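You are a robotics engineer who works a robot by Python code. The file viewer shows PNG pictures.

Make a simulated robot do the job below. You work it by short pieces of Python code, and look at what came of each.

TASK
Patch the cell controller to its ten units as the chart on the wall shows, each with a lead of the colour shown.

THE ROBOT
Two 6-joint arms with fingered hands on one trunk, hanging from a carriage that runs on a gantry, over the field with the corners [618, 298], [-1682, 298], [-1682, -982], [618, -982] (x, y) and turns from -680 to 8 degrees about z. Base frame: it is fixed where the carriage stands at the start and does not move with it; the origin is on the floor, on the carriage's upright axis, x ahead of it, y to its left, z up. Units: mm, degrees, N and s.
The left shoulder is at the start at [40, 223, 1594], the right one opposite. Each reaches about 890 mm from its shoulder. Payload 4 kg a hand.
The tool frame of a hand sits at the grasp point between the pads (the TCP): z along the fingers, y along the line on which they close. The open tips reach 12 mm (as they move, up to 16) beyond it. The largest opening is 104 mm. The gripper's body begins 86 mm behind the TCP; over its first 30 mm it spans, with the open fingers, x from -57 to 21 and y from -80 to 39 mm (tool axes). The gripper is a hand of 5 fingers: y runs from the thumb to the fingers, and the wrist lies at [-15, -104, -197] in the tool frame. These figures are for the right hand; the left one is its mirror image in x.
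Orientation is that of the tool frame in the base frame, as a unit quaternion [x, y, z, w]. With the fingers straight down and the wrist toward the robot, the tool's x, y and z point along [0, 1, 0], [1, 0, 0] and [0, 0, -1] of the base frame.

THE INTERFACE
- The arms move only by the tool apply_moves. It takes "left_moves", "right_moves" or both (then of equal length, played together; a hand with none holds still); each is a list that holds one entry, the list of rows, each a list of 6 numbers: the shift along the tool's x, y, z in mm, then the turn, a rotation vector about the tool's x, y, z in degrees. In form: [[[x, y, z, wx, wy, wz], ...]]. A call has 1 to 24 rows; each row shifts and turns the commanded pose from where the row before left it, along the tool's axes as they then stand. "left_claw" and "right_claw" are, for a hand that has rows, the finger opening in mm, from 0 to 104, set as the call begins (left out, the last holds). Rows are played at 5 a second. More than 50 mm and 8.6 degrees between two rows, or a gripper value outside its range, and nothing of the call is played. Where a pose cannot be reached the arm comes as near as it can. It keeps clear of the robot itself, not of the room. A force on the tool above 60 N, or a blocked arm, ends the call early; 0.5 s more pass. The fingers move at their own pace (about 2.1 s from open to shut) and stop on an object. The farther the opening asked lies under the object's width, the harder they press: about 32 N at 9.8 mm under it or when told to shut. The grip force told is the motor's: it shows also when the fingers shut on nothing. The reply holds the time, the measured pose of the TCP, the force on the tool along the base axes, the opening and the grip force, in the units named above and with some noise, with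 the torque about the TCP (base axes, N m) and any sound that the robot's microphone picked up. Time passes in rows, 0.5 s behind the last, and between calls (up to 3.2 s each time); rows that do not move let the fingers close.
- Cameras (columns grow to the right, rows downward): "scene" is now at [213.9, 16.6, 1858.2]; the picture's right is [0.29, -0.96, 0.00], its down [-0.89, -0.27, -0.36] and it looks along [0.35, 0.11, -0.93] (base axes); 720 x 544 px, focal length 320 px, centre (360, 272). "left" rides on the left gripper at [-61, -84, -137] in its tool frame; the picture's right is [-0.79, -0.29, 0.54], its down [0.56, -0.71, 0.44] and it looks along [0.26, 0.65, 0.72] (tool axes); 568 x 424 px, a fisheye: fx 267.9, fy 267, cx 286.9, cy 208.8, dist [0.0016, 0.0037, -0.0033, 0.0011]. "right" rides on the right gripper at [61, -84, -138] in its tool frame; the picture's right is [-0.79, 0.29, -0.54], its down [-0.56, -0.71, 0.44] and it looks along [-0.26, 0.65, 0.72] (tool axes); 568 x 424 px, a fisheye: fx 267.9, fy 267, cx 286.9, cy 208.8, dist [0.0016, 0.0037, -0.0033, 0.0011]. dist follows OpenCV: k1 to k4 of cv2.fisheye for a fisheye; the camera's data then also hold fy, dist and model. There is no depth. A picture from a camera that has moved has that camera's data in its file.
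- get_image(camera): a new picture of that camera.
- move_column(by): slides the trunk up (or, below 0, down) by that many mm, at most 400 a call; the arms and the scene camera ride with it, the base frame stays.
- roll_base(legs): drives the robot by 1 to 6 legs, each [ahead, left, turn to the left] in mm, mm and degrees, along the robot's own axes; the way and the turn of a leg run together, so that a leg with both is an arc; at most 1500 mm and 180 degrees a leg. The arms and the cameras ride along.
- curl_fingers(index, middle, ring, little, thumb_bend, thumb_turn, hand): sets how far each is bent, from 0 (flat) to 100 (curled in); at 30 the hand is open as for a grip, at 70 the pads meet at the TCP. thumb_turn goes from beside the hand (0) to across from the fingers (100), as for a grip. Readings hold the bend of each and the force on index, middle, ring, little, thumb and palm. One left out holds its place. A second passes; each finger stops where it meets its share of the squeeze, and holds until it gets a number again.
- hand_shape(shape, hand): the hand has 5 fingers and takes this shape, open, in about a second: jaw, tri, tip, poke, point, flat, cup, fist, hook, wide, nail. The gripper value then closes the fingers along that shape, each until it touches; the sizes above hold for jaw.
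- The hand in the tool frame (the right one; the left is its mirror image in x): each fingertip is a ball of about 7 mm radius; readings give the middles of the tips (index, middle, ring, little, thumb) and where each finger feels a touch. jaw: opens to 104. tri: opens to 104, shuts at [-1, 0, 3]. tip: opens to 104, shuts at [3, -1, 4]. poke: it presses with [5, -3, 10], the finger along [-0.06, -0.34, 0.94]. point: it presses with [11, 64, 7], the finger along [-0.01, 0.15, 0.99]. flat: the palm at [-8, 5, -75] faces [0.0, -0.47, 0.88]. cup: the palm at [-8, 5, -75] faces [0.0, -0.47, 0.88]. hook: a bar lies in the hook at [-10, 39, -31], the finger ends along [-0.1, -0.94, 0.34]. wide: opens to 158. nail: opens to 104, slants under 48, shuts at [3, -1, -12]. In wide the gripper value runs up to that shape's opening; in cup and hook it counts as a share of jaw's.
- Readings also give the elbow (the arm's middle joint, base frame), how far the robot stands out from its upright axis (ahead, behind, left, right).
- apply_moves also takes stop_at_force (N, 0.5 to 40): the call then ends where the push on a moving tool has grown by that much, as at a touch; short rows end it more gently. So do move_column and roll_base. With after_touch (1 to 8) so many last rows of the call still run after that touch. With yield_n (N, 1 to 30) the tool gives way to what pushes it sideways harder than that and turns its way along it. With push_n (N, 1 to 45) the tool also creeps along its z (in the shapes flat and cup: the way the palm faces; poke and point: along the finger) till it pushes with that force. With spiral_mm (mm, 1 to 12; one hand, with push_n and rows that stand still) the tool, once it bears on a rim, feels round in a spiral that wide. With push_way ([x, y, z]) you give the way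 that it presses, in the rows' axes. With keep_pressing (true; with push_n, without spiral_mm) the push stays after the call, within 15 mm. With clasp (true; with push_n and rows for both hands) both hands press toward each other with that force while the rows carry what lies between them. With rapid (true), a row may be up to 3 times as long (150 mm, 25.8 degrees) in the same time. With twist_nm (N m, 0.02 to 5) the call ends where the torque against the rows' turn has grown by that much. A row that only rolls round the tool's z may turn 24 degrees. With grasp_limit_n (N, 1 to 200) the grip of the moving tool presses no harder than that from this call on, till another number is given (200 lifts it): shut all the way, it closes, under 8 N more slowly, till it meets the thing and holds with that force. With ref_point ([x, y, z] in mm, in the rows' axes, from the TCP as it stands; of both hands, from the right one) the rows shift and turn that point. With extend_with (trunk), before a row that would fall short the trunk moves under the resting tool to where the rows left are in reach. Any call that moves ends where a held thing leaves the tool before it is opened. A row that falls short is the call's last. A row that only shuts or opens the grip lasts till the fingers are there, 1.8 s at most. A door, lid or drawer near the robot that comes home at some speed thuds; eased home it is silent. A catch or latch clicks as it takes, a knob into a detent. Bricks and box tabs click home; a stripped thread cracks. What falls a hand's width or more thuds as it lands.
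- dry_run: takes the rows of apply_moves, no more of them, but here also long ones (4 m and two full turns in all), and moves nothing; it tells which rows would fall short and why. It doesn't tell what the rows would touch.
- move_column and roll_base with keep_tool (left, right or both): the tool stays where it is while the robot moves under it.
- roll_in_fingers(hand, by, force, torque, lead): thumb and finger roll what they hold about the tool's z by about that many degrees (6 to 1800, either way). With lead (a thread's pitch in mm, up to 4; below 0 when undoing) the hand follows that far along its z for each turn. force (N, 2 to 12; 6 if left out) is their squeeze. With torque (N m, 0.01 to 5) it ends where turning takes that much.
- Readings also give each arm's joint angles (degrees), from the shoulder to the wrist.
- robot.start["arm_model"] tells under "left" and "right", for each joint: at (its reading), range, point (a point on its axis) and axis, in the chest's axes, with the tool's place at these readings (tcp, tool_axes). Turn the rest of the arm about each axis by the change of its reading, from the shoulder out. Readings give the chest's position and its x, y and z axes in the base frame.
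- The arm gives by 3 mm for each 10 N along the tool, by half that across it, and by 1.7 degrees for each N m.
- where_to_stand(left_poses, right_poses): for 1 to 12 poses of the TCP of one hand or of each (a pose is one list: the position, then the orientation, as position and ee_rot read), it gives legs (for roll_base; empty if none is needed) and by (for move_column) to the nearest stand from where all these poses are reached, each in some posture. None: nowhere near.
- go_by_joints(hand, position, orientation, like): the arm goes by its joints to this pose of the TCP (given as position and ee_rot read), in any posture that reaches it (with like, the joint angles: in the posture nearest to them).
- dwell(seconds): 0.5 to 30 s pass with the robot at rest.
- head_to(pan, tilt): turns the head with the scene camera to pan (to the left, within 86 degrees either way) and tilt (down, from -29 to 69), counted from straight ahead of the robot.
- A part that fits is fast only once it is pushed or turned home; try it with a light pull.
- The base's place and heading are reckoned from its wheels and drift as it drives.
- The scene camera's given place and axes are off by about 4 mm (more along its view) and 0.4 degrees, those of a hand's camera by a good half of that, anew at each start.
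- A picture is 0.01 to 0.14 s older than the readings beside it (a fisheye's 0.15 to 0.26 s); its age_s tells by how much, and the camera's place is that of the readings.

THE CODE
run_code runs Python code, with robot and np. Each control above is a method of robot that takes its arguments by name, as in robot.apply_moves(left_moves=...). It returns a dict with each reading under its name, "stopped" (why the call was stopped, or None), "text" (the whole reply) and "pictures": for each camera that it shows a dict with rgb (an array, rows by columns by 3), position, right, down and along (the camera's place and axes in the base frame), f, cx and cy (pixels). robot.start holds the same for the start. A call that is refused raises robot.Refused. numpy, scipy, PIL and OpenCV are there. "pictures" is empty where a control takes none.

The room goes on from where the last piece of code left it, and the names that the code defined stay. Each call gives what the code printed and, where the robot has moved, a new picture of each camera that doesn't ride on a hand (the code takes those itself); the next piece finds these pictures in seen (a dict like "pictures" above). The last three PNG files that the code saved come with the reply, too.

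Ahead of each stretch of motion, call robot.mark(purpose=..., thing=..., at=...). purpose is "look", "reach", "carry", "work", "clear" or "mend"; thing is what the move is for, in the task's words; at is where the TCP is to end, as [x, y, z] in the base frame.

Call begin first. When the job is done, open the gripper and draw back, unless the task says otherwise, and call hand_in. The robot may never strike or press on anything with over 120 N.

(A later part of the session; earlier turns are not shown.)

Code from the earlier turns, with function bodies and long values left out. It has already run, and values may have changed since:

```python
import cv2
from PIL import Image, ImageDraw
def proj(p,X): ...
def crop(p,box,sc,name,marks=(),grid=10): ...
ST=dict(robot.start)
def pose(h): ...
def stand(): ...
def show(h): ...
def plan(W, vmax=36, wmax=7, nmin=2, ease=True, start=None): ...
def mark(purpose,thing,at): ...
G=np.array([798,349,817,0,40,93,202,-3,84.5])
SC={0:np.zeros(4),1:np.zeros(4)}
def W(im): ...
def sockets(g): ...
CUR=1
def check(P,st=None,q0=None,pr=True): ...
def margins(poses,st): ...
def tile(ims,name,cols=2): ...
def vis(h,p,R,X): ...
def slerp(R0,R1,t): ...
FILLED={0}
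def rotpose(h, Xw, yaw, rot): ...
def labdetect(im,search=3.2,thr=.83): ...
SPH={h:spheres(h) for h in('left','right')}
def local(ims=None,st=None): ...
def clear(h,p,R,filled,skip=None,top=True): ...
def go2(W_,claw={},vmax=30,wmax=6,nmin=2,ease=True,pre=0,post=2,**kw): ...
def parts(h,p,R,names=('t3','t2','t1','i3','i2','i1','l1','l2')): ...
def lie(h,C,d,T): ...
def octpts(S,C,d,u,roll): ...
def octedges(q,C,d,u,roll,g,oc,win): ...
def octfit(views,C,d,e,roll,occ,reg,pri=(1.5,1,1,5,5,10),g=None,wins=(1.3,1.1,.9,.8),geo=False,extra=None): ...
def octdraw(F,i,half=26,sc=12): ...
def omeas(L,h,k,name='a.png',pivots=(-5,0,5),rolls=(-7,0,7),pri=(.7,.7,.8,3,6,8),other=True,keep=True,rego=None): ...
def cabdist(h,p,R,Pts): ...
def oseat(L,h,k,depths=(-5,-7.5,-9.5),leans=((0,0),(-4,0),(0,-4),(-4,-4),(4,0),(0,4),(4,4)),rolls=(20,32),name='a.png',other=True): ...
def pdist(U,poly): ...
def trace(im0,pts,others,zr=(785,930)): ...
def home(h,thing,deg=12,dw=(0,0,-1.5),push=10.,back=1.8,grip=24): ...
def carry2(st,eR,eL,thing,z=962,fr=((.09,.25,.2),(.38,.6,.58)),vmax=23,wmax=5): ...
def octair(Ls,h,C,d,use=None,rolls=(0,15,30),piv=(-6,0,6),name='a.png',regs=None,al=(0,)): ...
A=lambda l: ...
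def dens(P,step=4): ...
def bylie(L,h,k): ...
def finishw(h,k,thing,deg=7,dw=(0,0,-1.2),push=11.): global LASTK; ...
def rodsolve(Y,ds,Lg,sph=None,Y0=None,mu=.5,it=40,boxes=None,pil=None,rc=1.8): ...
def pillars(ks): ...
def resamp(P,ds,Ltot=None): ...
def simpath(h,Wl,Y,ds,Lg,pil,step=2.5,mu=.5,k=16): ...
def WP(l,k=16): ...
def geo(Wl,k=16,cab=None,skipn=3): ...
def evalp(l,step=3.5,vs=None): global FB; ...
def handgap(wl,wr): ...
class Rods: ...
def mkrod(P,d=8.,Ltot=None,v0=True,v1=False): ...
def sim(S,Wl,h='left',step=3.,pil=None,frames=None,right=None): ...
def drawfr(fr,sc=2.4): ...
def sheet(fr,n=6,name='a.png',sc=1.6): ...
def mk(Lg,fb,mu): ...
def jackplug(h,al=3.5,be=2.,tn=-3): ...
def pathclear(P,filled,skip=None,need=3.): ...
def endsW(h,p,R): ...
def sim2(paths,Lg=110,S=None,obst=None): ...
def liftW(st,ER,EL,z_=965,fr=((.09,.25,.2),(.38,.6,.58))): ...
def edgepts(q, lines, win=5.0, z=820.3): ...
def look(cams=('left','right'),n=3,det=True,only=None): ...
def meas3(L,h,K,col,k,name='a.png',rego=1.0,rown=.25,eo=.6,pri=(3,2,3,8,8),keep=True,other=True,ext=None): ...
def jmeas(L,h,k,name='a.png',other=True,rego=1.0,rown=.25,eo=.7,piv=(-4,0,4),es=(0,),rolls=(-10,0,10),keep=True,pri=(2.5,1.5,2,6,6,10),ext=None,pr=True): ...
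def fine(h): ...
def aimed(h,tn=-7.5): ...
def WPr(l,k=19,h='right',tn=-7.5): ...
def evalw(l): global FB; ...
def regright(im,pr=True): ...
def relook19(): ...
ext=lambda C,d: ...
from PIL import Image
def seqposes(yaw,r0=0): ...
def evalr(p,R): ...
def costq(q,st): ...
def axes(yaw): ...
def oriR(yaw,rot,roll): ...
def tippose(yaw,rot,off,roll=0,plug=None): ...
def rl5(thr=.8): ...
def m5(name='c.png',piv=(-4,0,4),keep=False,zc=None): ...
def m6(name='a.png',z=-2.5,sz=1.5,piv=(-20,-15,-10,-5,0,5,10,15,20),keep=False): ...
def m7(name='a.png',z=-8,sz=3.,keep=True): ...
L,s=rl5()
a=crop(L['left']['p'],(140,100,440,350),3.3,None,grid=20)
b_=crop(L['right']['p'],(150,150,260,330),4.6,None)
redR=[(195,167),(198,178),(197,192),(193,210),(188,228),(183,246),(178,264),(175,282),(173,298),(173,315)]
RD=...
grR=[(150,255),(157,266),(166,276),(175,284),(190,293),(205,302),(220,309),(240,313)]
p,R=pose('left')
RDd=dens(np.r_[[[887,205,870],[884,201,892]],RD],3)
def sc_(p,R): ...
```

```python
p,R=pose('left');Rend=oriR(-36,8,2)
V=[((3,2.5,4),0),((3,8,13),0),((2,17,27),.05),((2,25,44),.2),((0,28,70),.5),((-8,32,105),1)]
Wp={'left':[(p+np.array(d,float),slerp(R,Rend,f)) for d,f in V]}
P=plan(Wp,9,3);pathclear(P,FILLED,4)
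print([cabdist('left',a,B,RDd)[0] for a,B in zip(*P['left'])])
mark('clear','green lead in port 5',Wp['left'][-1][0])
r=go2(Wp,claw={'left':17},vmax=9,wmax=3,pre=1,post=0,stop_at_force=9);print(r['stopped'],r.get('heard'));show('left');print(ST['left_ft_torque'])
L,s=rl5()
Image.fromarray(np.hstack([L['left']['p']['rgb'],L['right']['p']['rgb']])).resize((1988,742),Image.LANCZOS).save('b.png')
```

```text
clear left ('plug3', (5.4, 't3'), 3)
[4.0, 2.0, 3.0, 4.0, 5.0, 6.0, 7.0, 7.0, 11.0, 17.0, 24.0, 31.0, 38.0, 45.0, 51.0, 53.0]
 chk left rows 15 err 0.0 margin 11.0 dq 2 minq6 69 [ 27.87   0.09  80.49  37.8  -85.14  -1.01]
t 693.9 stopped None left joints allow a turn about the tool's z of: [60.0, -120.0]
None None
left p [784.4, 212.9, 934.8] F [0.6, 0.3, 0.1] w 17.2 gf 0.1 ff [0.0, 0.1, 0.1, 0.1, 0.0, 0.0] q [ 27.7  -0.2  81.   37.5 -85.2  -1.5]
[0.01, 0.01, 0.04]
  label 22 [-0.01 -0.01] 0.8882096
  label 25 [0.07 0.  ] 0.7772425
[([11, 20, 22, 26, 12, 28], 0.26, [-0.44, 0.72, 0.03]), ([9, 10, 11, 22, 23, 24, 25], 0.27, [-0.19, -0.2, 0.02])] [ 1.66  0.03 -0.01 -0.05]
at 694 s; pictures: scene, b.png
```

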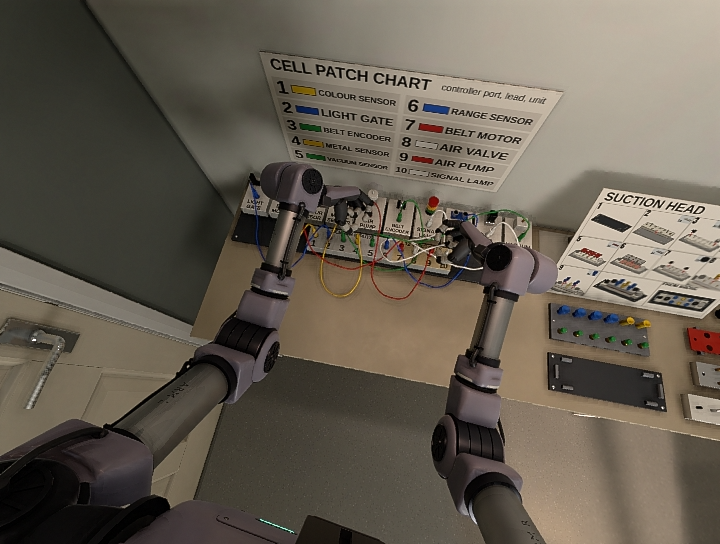

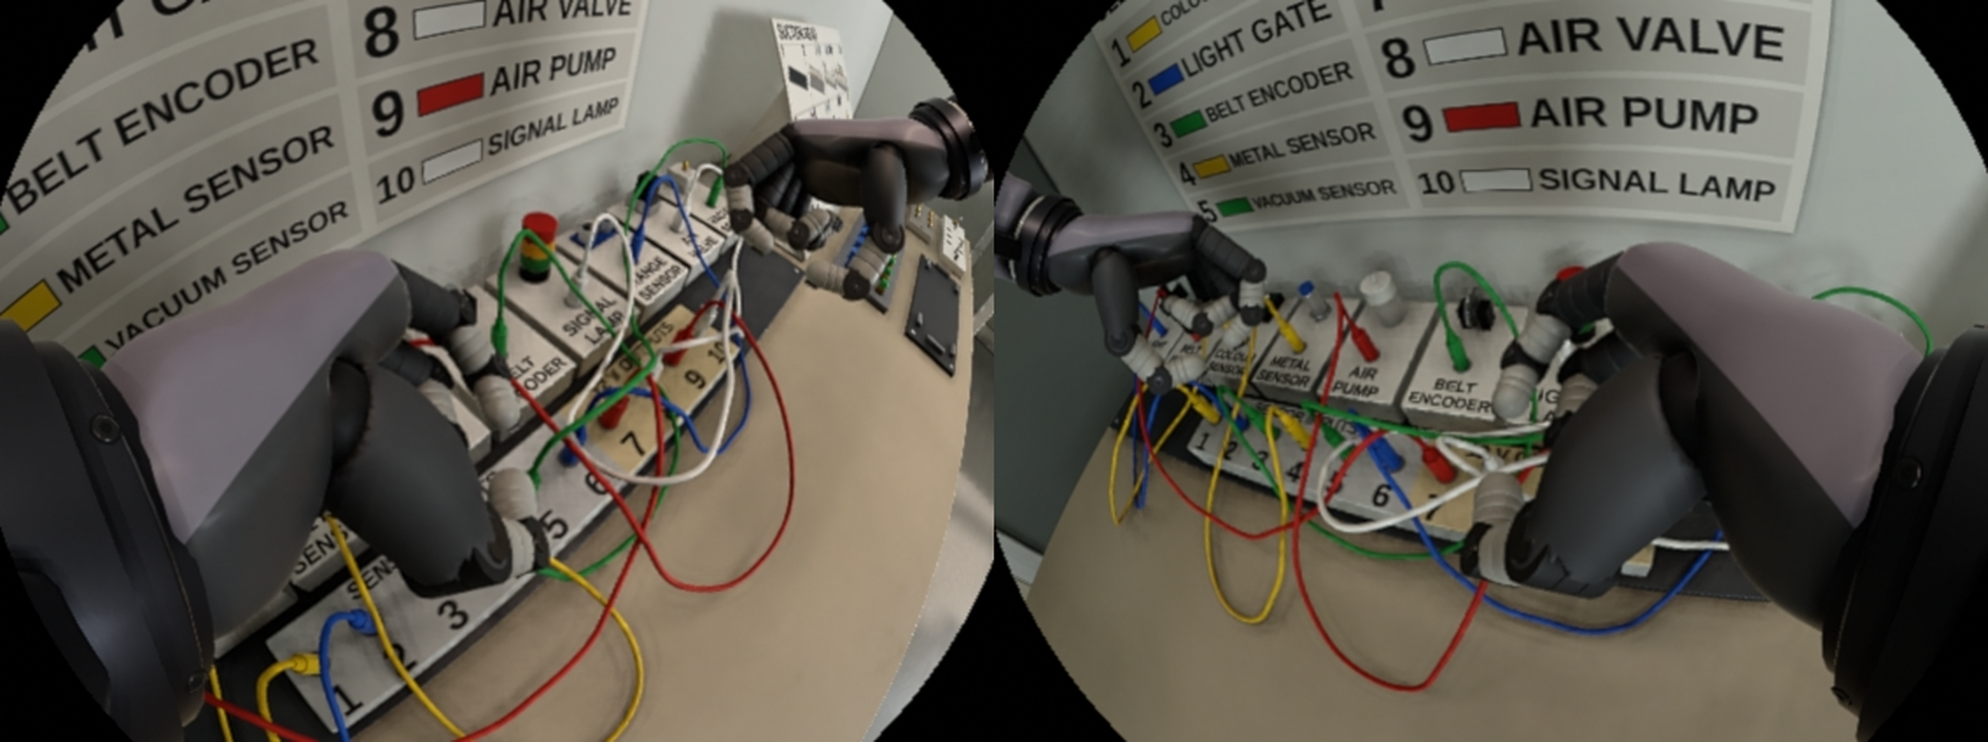

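```python
X=sockets(G);st=stand()
def scan(h,xs,ys,zs,yaws,rots,ks):
    out=[]
    for x in xs:
        for y in ys:
            for z in zs:
                for yaw in yaws:
                    for rot in rots:
                        p,R=rotpose(h,(x,y,z),yaw,rot)
                        V=[vis(h,p,R,X[k]+[0,0,10]) for k in ks];n=sum(v[0]>8 for v in V)
                        out.append((n,np.mean([v[2] for v in V]),x,y,z,yaw,rot,[k for k,v in zip(ks,V) if v[0]<=8],p,R))
    out.sort(key=lambda o:(-o[0],o[1]));res=[]
    for o in out[:150]:
        m=margins([(h,o[-2],o[-1])],st)[0]
        if m>5: print(h,o[0],round(o[1]),o[2:8],round(m,1));res.append(o)
        if len(res)>7: break
    return res
rl_=scan('left',(560,610,660),(300,360,420),(960,1010),(0,20,40,60),(0,10),[0,1,2,3,4,5,10,11,12,13,14])
rr_=scan('right',(560,610,660),(-100,-40,20),(960,1010),(0,-20,-40,-60),(0,10),[4,5,6,7,8,9,14,15,16,17,18,19])
```

```text
left 11 387 (660, 420, 960, 60, 0, []) 7.1
left 11 389 (660, 420, 960, 40, 10, []) 17.7
left 11 400 (660, 420, 960, 40, 0, []) 19.5
left 11 421 (610, 420, 960, 40, 10, []) 12.7
left 11 423 (660, 420, 1010, 60, 0, []) 6.1
left 11 425 (660, 420, 1010, 40, 10, []) 12.3
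left 11 433 (610, 420, 960, 20, 10, []) 12.1
left 11 433 (610, 420, 960, 40, 0, []) 13.7
right 12 443 (610, -100, 960, -20, 10, []) 8.8
right 12 453 (610, -100, 960, -20, 0, []) 16.7
right 12 476 (610, -100, 1010, -20, 10, []) 8.4
right 12 479 (560, -100, 960, -20, 10, []) 10.2
right 12 489 (560, -100, 960, -20, 0, []) 11.6
right 12 492 (560, -100, 960, 0, 0, []) 15.6
right 11 410 (660, -100, 960, -20, 10, [19]) 7.8
right 11 421 (660, -100, 960, -20, 0, [19]) 14.4
at 694 s; pictures: none, as the robot has not moved
```

```python
eL=rotpose('left',(635,395,985),35,5);eR=rotpose('right',(600,-100,975),-18,5)
pl,Rl=pose('left');pr_,Rr2=pose('right')
Wp={'left':[(pl+.25*(eL[0]-pl)*[1,1,0]+[0,0,32],slerp(Rl,eL[1],.22)),eL],'right':[(pr_+.25*(eR[0]-pr_)*[1,1,0]+[0,0,22],slerp(Rr2,eR[1],.22)),eR]}
P=plan(Wp,30,6.5);pathclear(P,FILLED,need=25)
for h in P:
    print(h,[int(((SPH[h][0]@B.T+a)[:,2]-SPH[h][1]).min()) for a,B in zip(*P[h])])
assert check(P)
mark('clear','patched leads',eL[0])
r=go2(Wp,claw={'left':45,'right':45},vmax=30,wmax=6.5,post=1);print(r['stopped'],r.get('heard'));show('left');show('right')
L=look(det=False)
for sr in (7,3.2):
    for im in L.values(): labdetect(im,sr)
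    local()
print([(list(im.get('lab',{})),round(float(im.get('rms',0)),2),np.round(im.get('e',np.zeros(6))[:3],2).tolist()) for im in L.values()],SC[CUR])
Image.fromarray(L['left']['p']['rgb']).resize((1704,1272),Image.LANCZOS).save('a.png');Image.fromarray(L['right']['p']['rgb']).resize((1704,1272),Image.LANCZOS).save('b.png')
```

```text
clear left ('plug3', (88.9, 'i3'), 1)
 clear right ('plug9', (87.5, 'l1'), 1)
left [936, 943, 957, 967, 968, 969, 970, 970, 970, 970, 970, 970, 970, 970]
right [935, 940, 950, 958, 958, 959, 959, 960, 960, 960, 960, 960, 960, 960]
 chk left rows 13 err 0.0 margin 11.4 dq 9 minq6 67 [-18.75   5.91 132.63  -3.63 -67.5   70.24]
 chk right rows 13 err 0.0 margin 3.1 dq 5 minq6 73 [-11.42   4.06 129.5   18.64 -72.87  40.92]
 chk left rows 13 err 0.0 margin 11.4 dq 9 minq6 67 [-18.75   5.91 132.63  -3.63 -67.5   70.24]
 chk right rows 13 err 0.0 margin 3.1 dq 5 minq6 73 [-11.42   4.06 129.5   18.64 -72.87  40.92]
t 697.1 stopped None left joints allow a turn about the tool's z of: [70.0, -50.0] | right joints allow a turn about the tool's z of: [50.0, -150.0]
None None
left p [635.8, 393.6, 973.3] F [0.8, 0.2, -0.1] w 42.3 gf 0.0 ff [0.1, 0.1, 0.0, 0.0, 0.1, 0.0] q [-19.3   6.9 133.1  -3.1 -67.7  71.3]
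right p [600.3, -95.8, 962.7] F [0.4, 0.0, -0.3] w 43.7 gf 0.0 ff [0.0, 0.1, 0.0, 0.0, 0.0, 0.1] q [-11.4   4.2 129.6  18.8 -73.1  41.1]
[([22, 23], 0.27, [-0.02, 0.36, -0.11]), ([28, 29], 0.28, [0.32, 0.22, 0.08])] [ 1.62 -0.01 -0.02 -0.05]
at 697 s; pictures: scene, a.png, b.png
```

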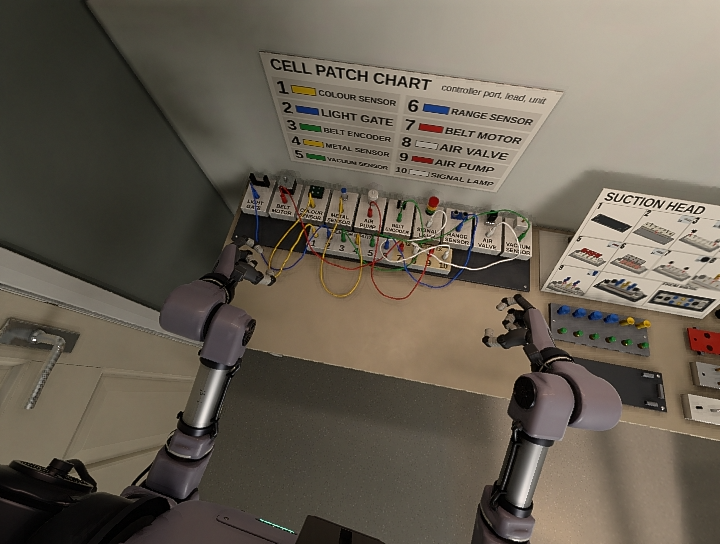

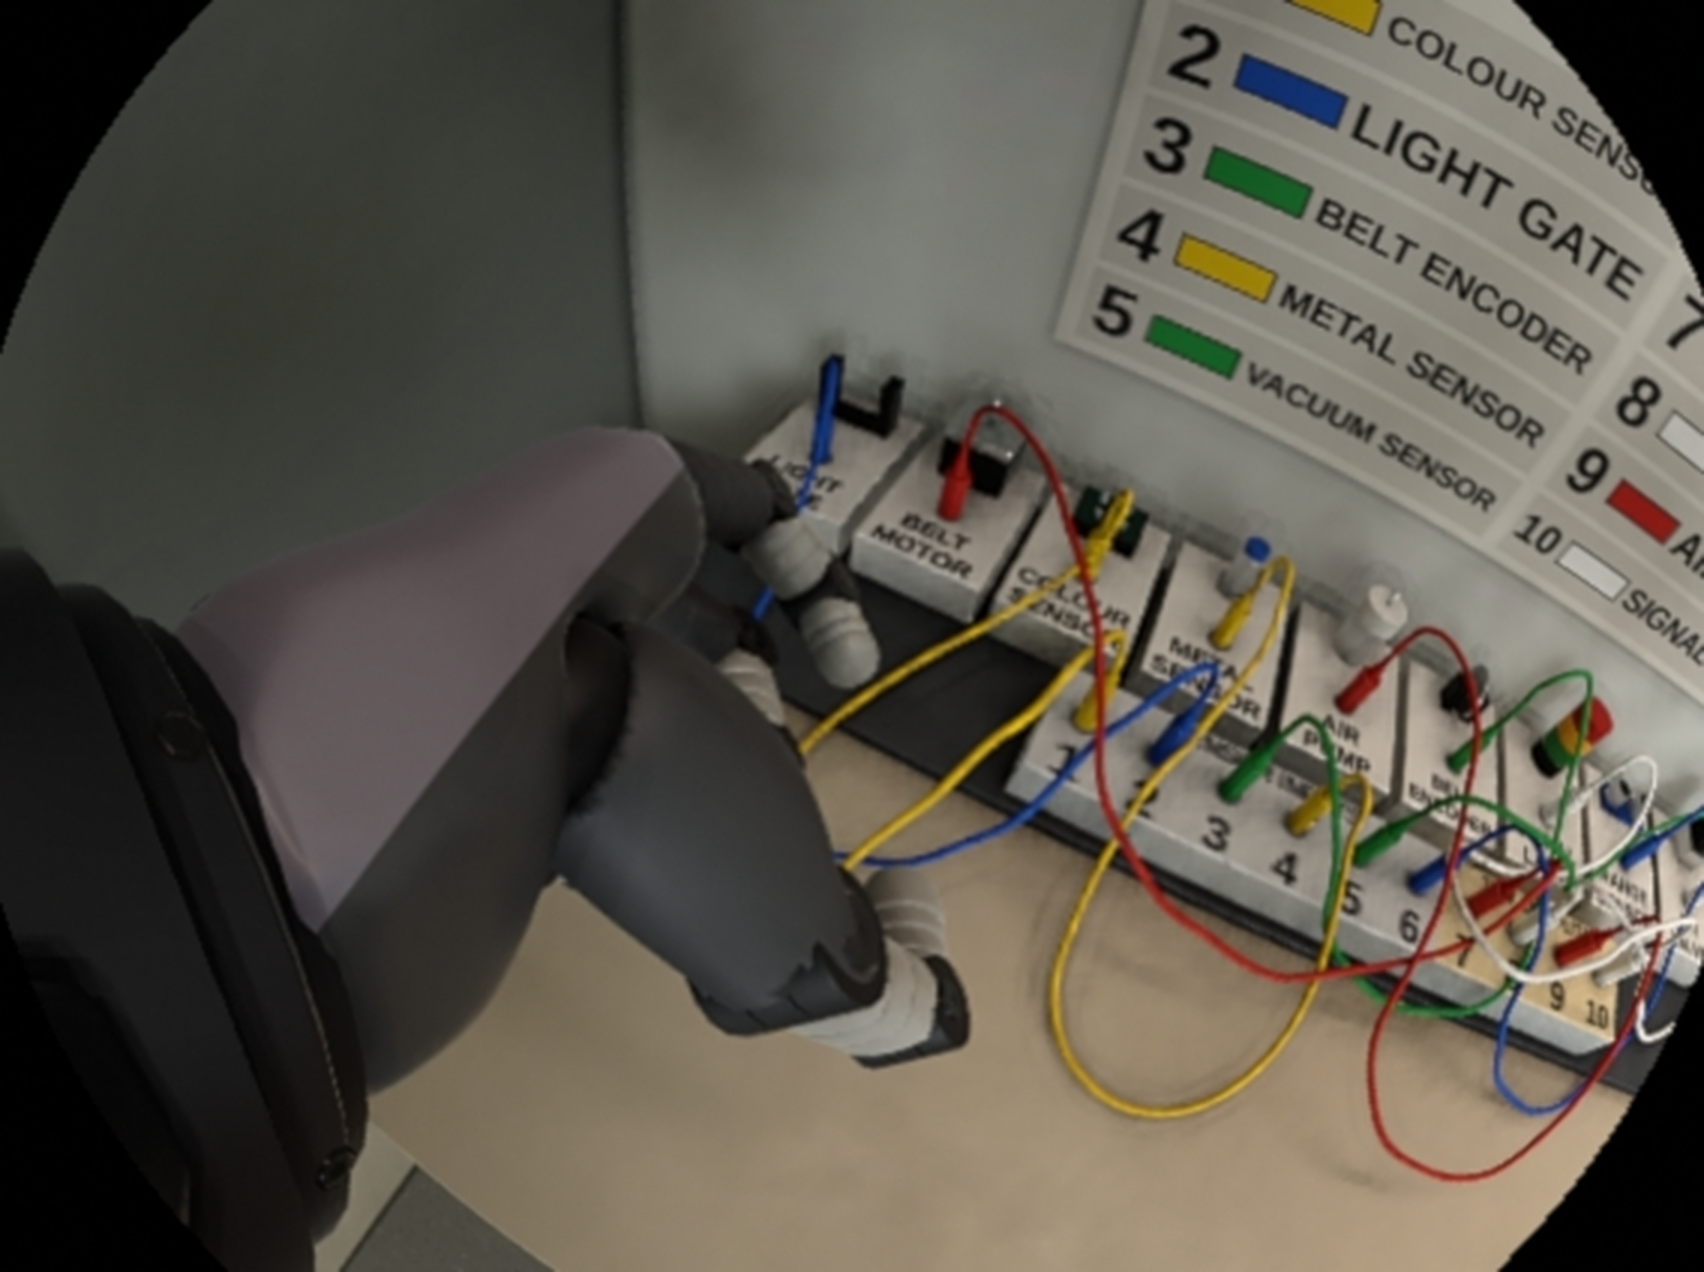

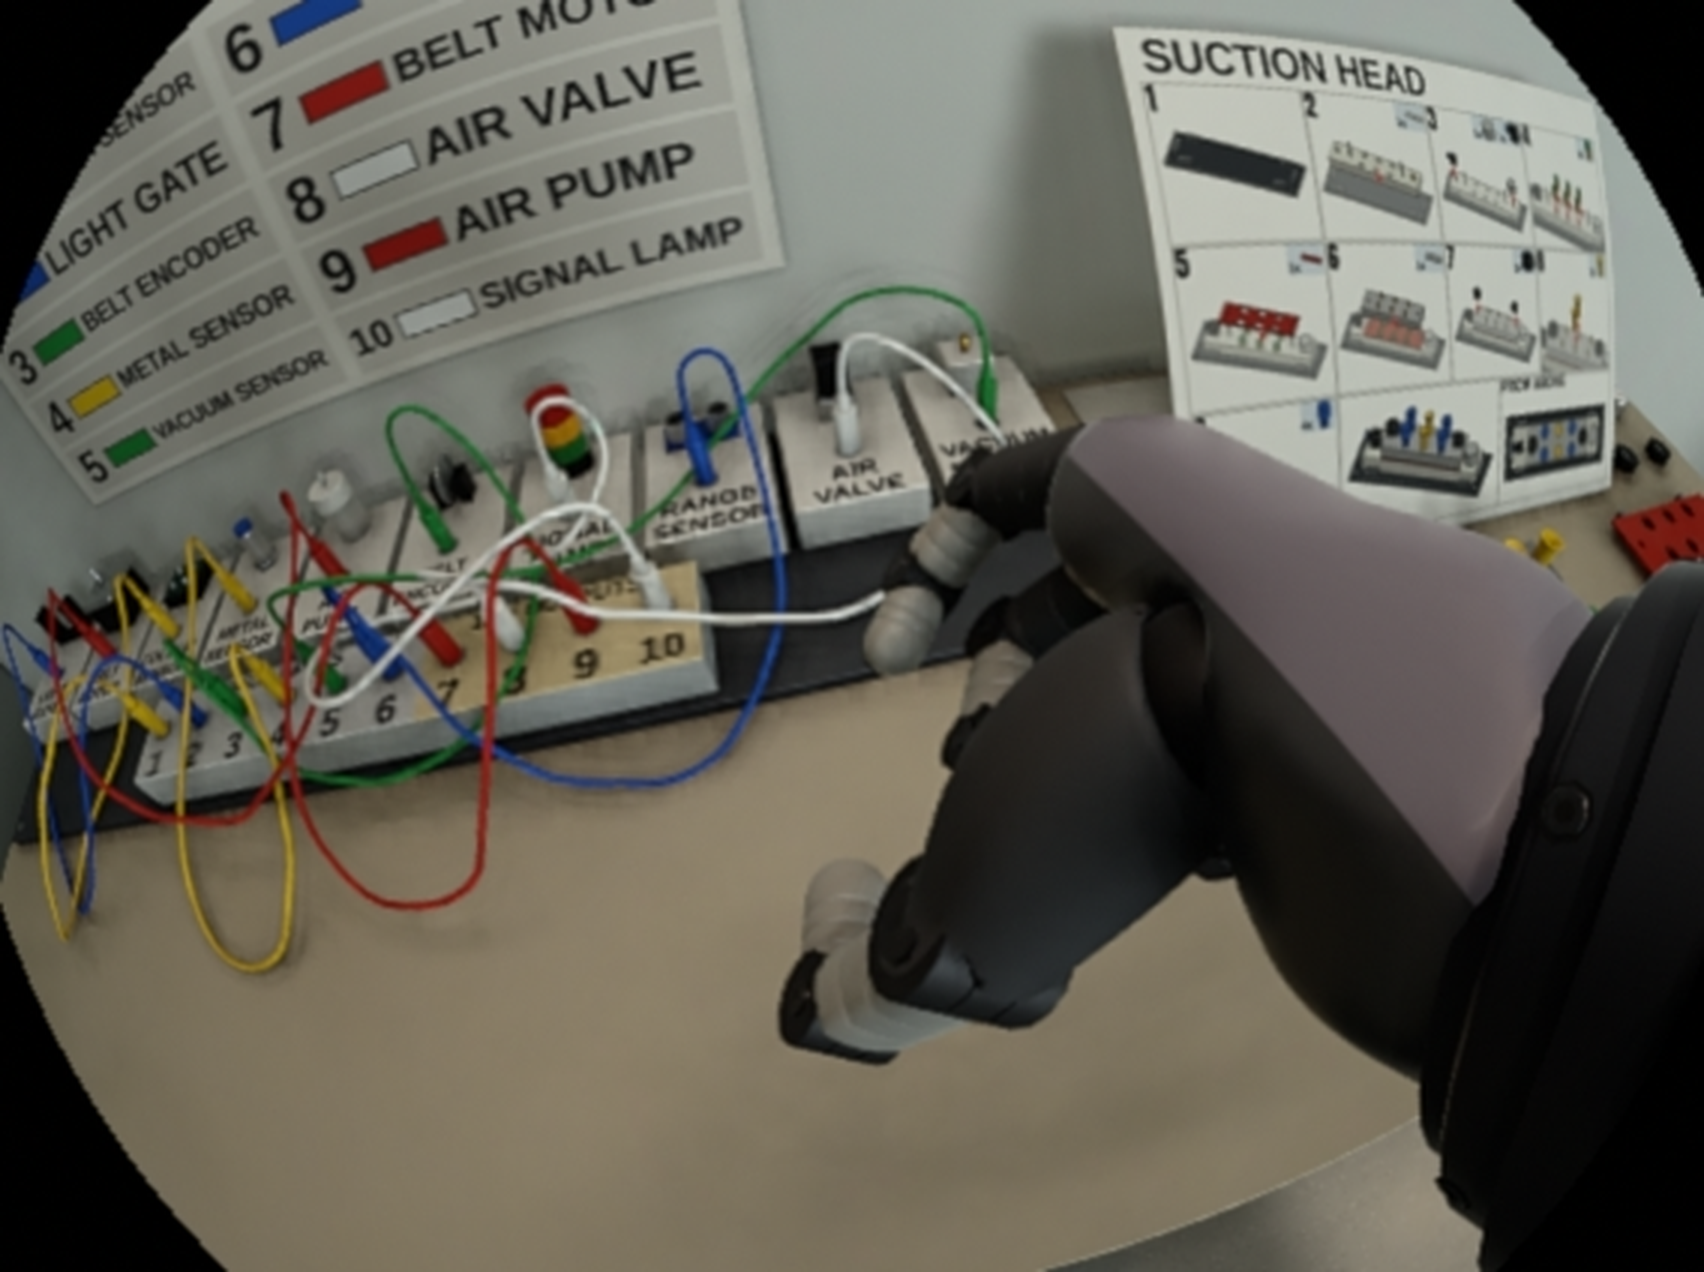

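```python
X=sockets(G);T=[]
th=np.linspace(0,2*np.pi,25)
for k in range(20):
    c='left' if k in (0,1,2,3,4,5,10,11,12,13,14) else 'right';q=W(L[c]);uv=proj(q,X[k]+[0,0,16]);half=20;sc=8
    x0,y0=int(uv[0]-half),int(uv[1]-half)
    im=Image.fromarray(np.clip(255*(q['rgb']/255.)**.8,0,255).astype(np.uint8)).crop((x0,y0,x0+2*half,y0+2*half)).resize((2*half*sc,2*half*sc),Image.BICUBIC);d=ImageDraw.Draw(im)
    for z,r_ in ((0,6),(30,6)):
        U=(proj(q,X[k]+np.c_[r_*np.cos(th),r_*np.sin(th),np.full(25,z)])-[x0,y0]+.5)*sc;d.line([tuple(v) for v in U],fill=(255,0,255))
    d.text((4,4),'%d %s'%(k,c),fill=(0,255,255));T.append(im)
tile(T,'a.png',5)
s_now=robot.get_image(camera='scene')['pictures']['scene'];s_0=robot.start['pictures']['scene']
def orth(q,z=790):
    xs=np.arange(980,450,-1.2);ys=np.arange(620,-750,-1.2);A,B=np.meshgrid(xs,ys,indexing='ij');uv=proj(q,np.stack([A,B,np.full_like(A,z)],-1)).astype(np.float32)
    return cv2.remap(q['rgb'],uv[...,0],uv[...,1],cv2.INTER_CUBIC)
Image.fromarray(np.vstack([orth(s_0),orth(s_now)])).resize((1713,1326),Image.BICUBIC).save('b.png')
```

```text
at 697 s; pictures: a.png, b.png
```

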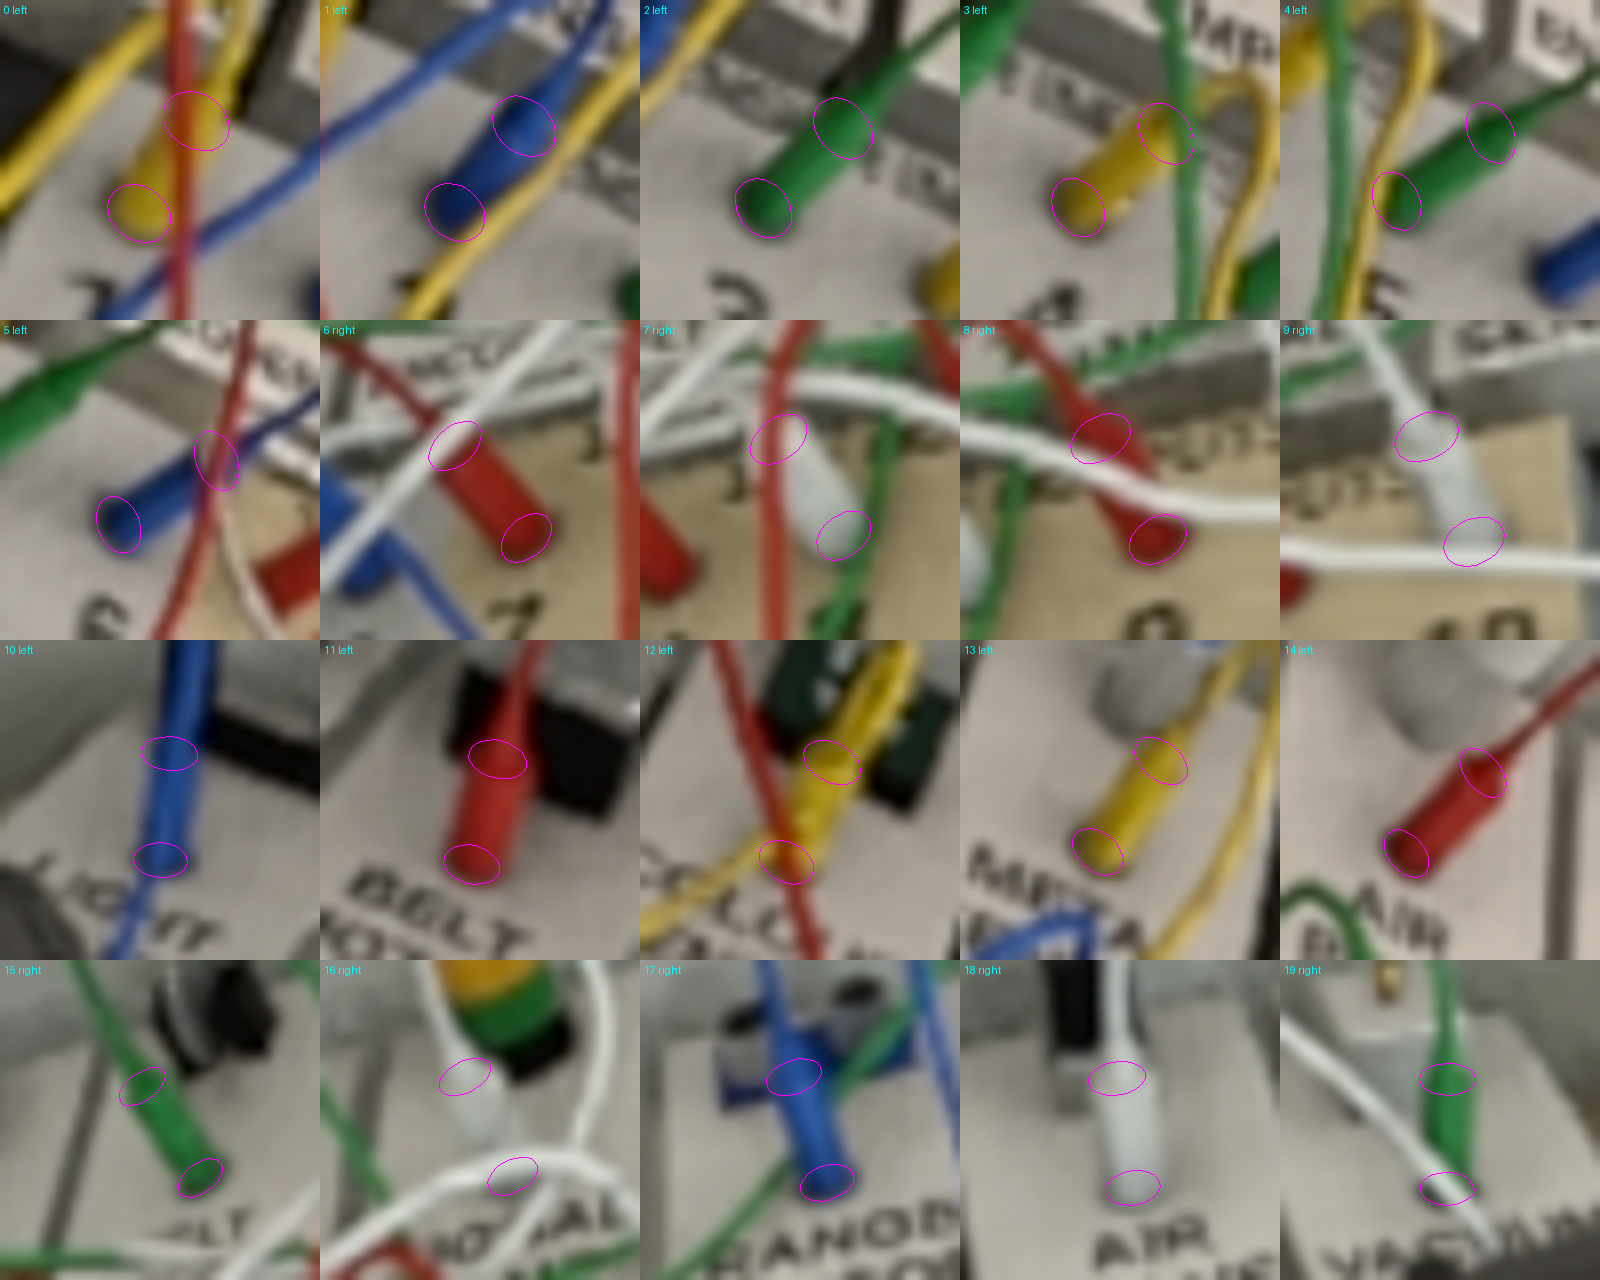

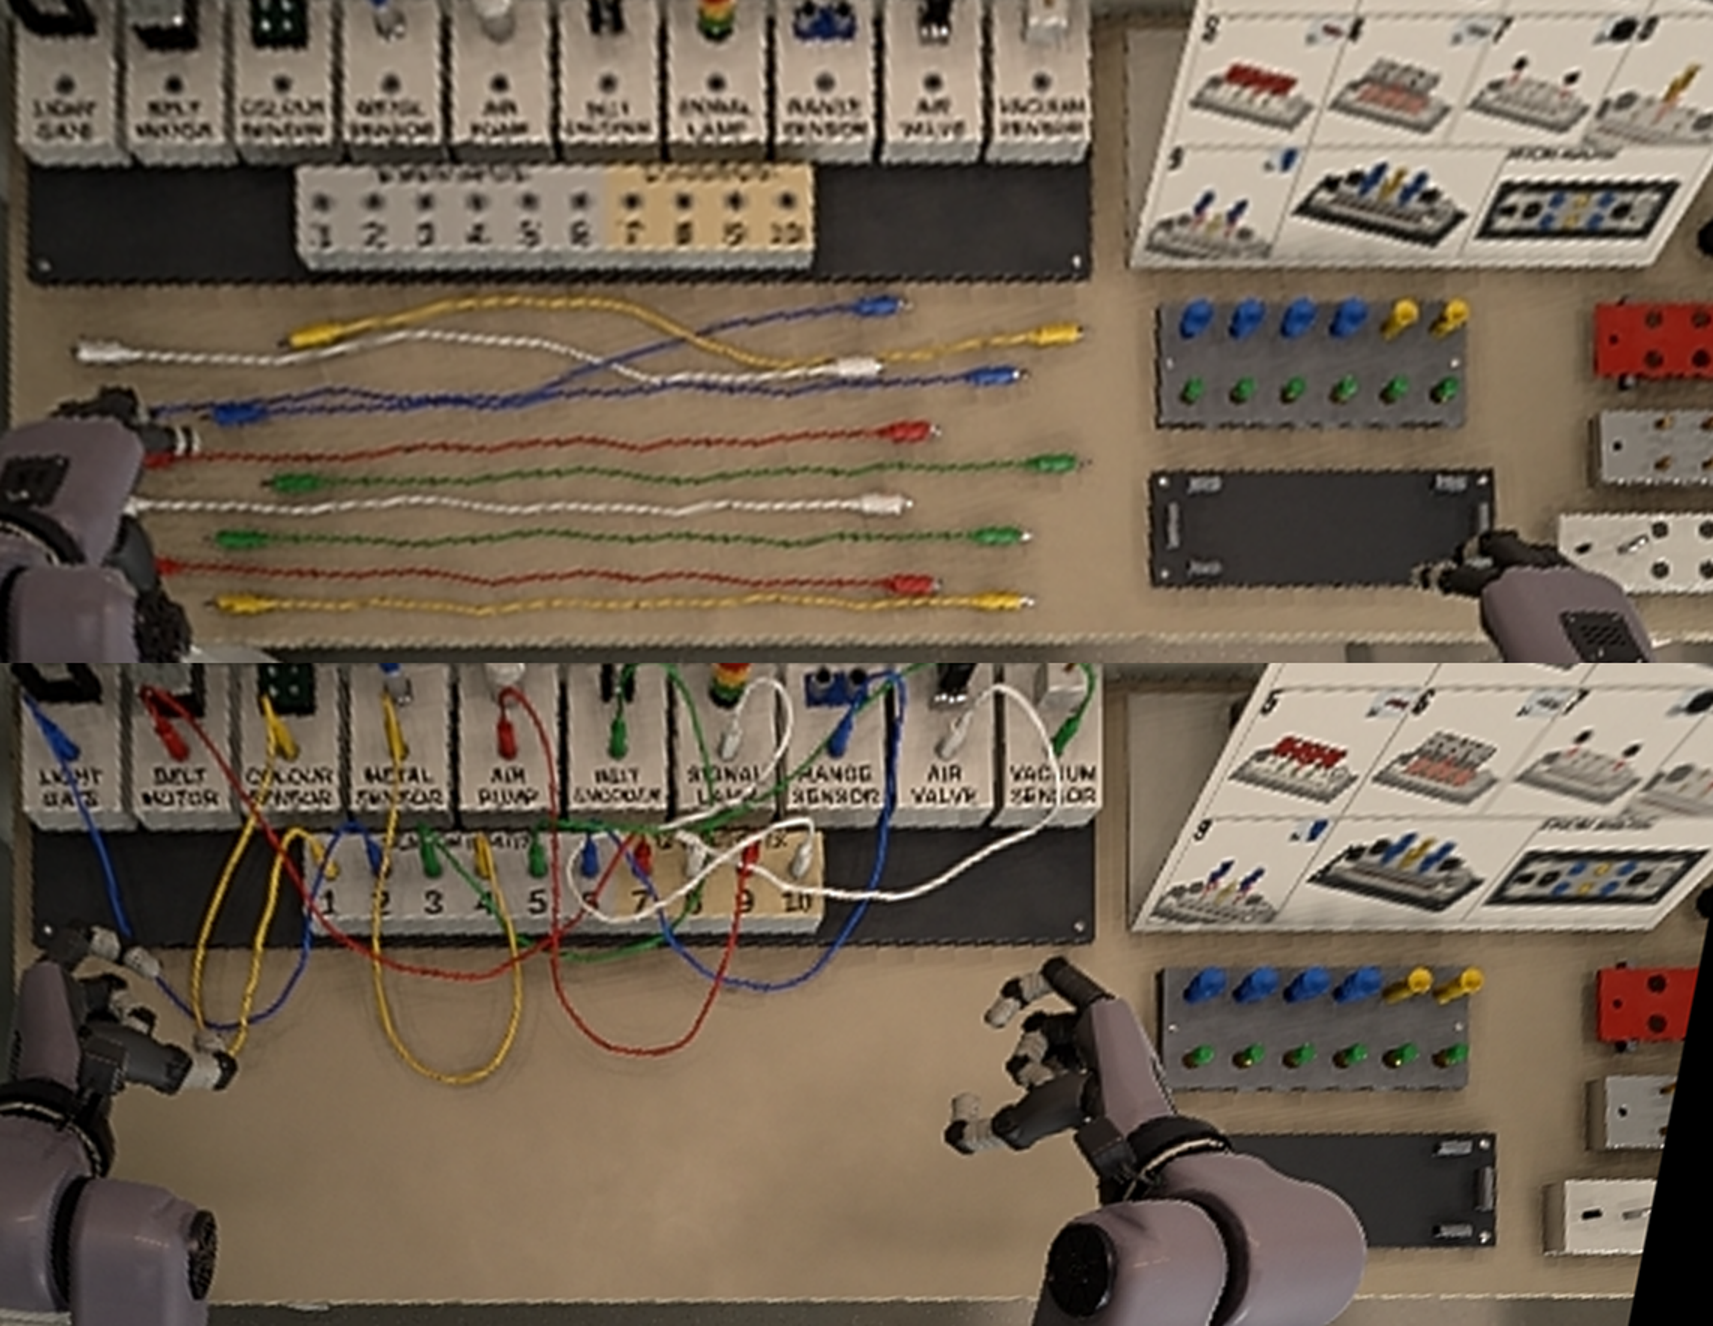

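Request:
hand_in()

```text
Handed in.
```

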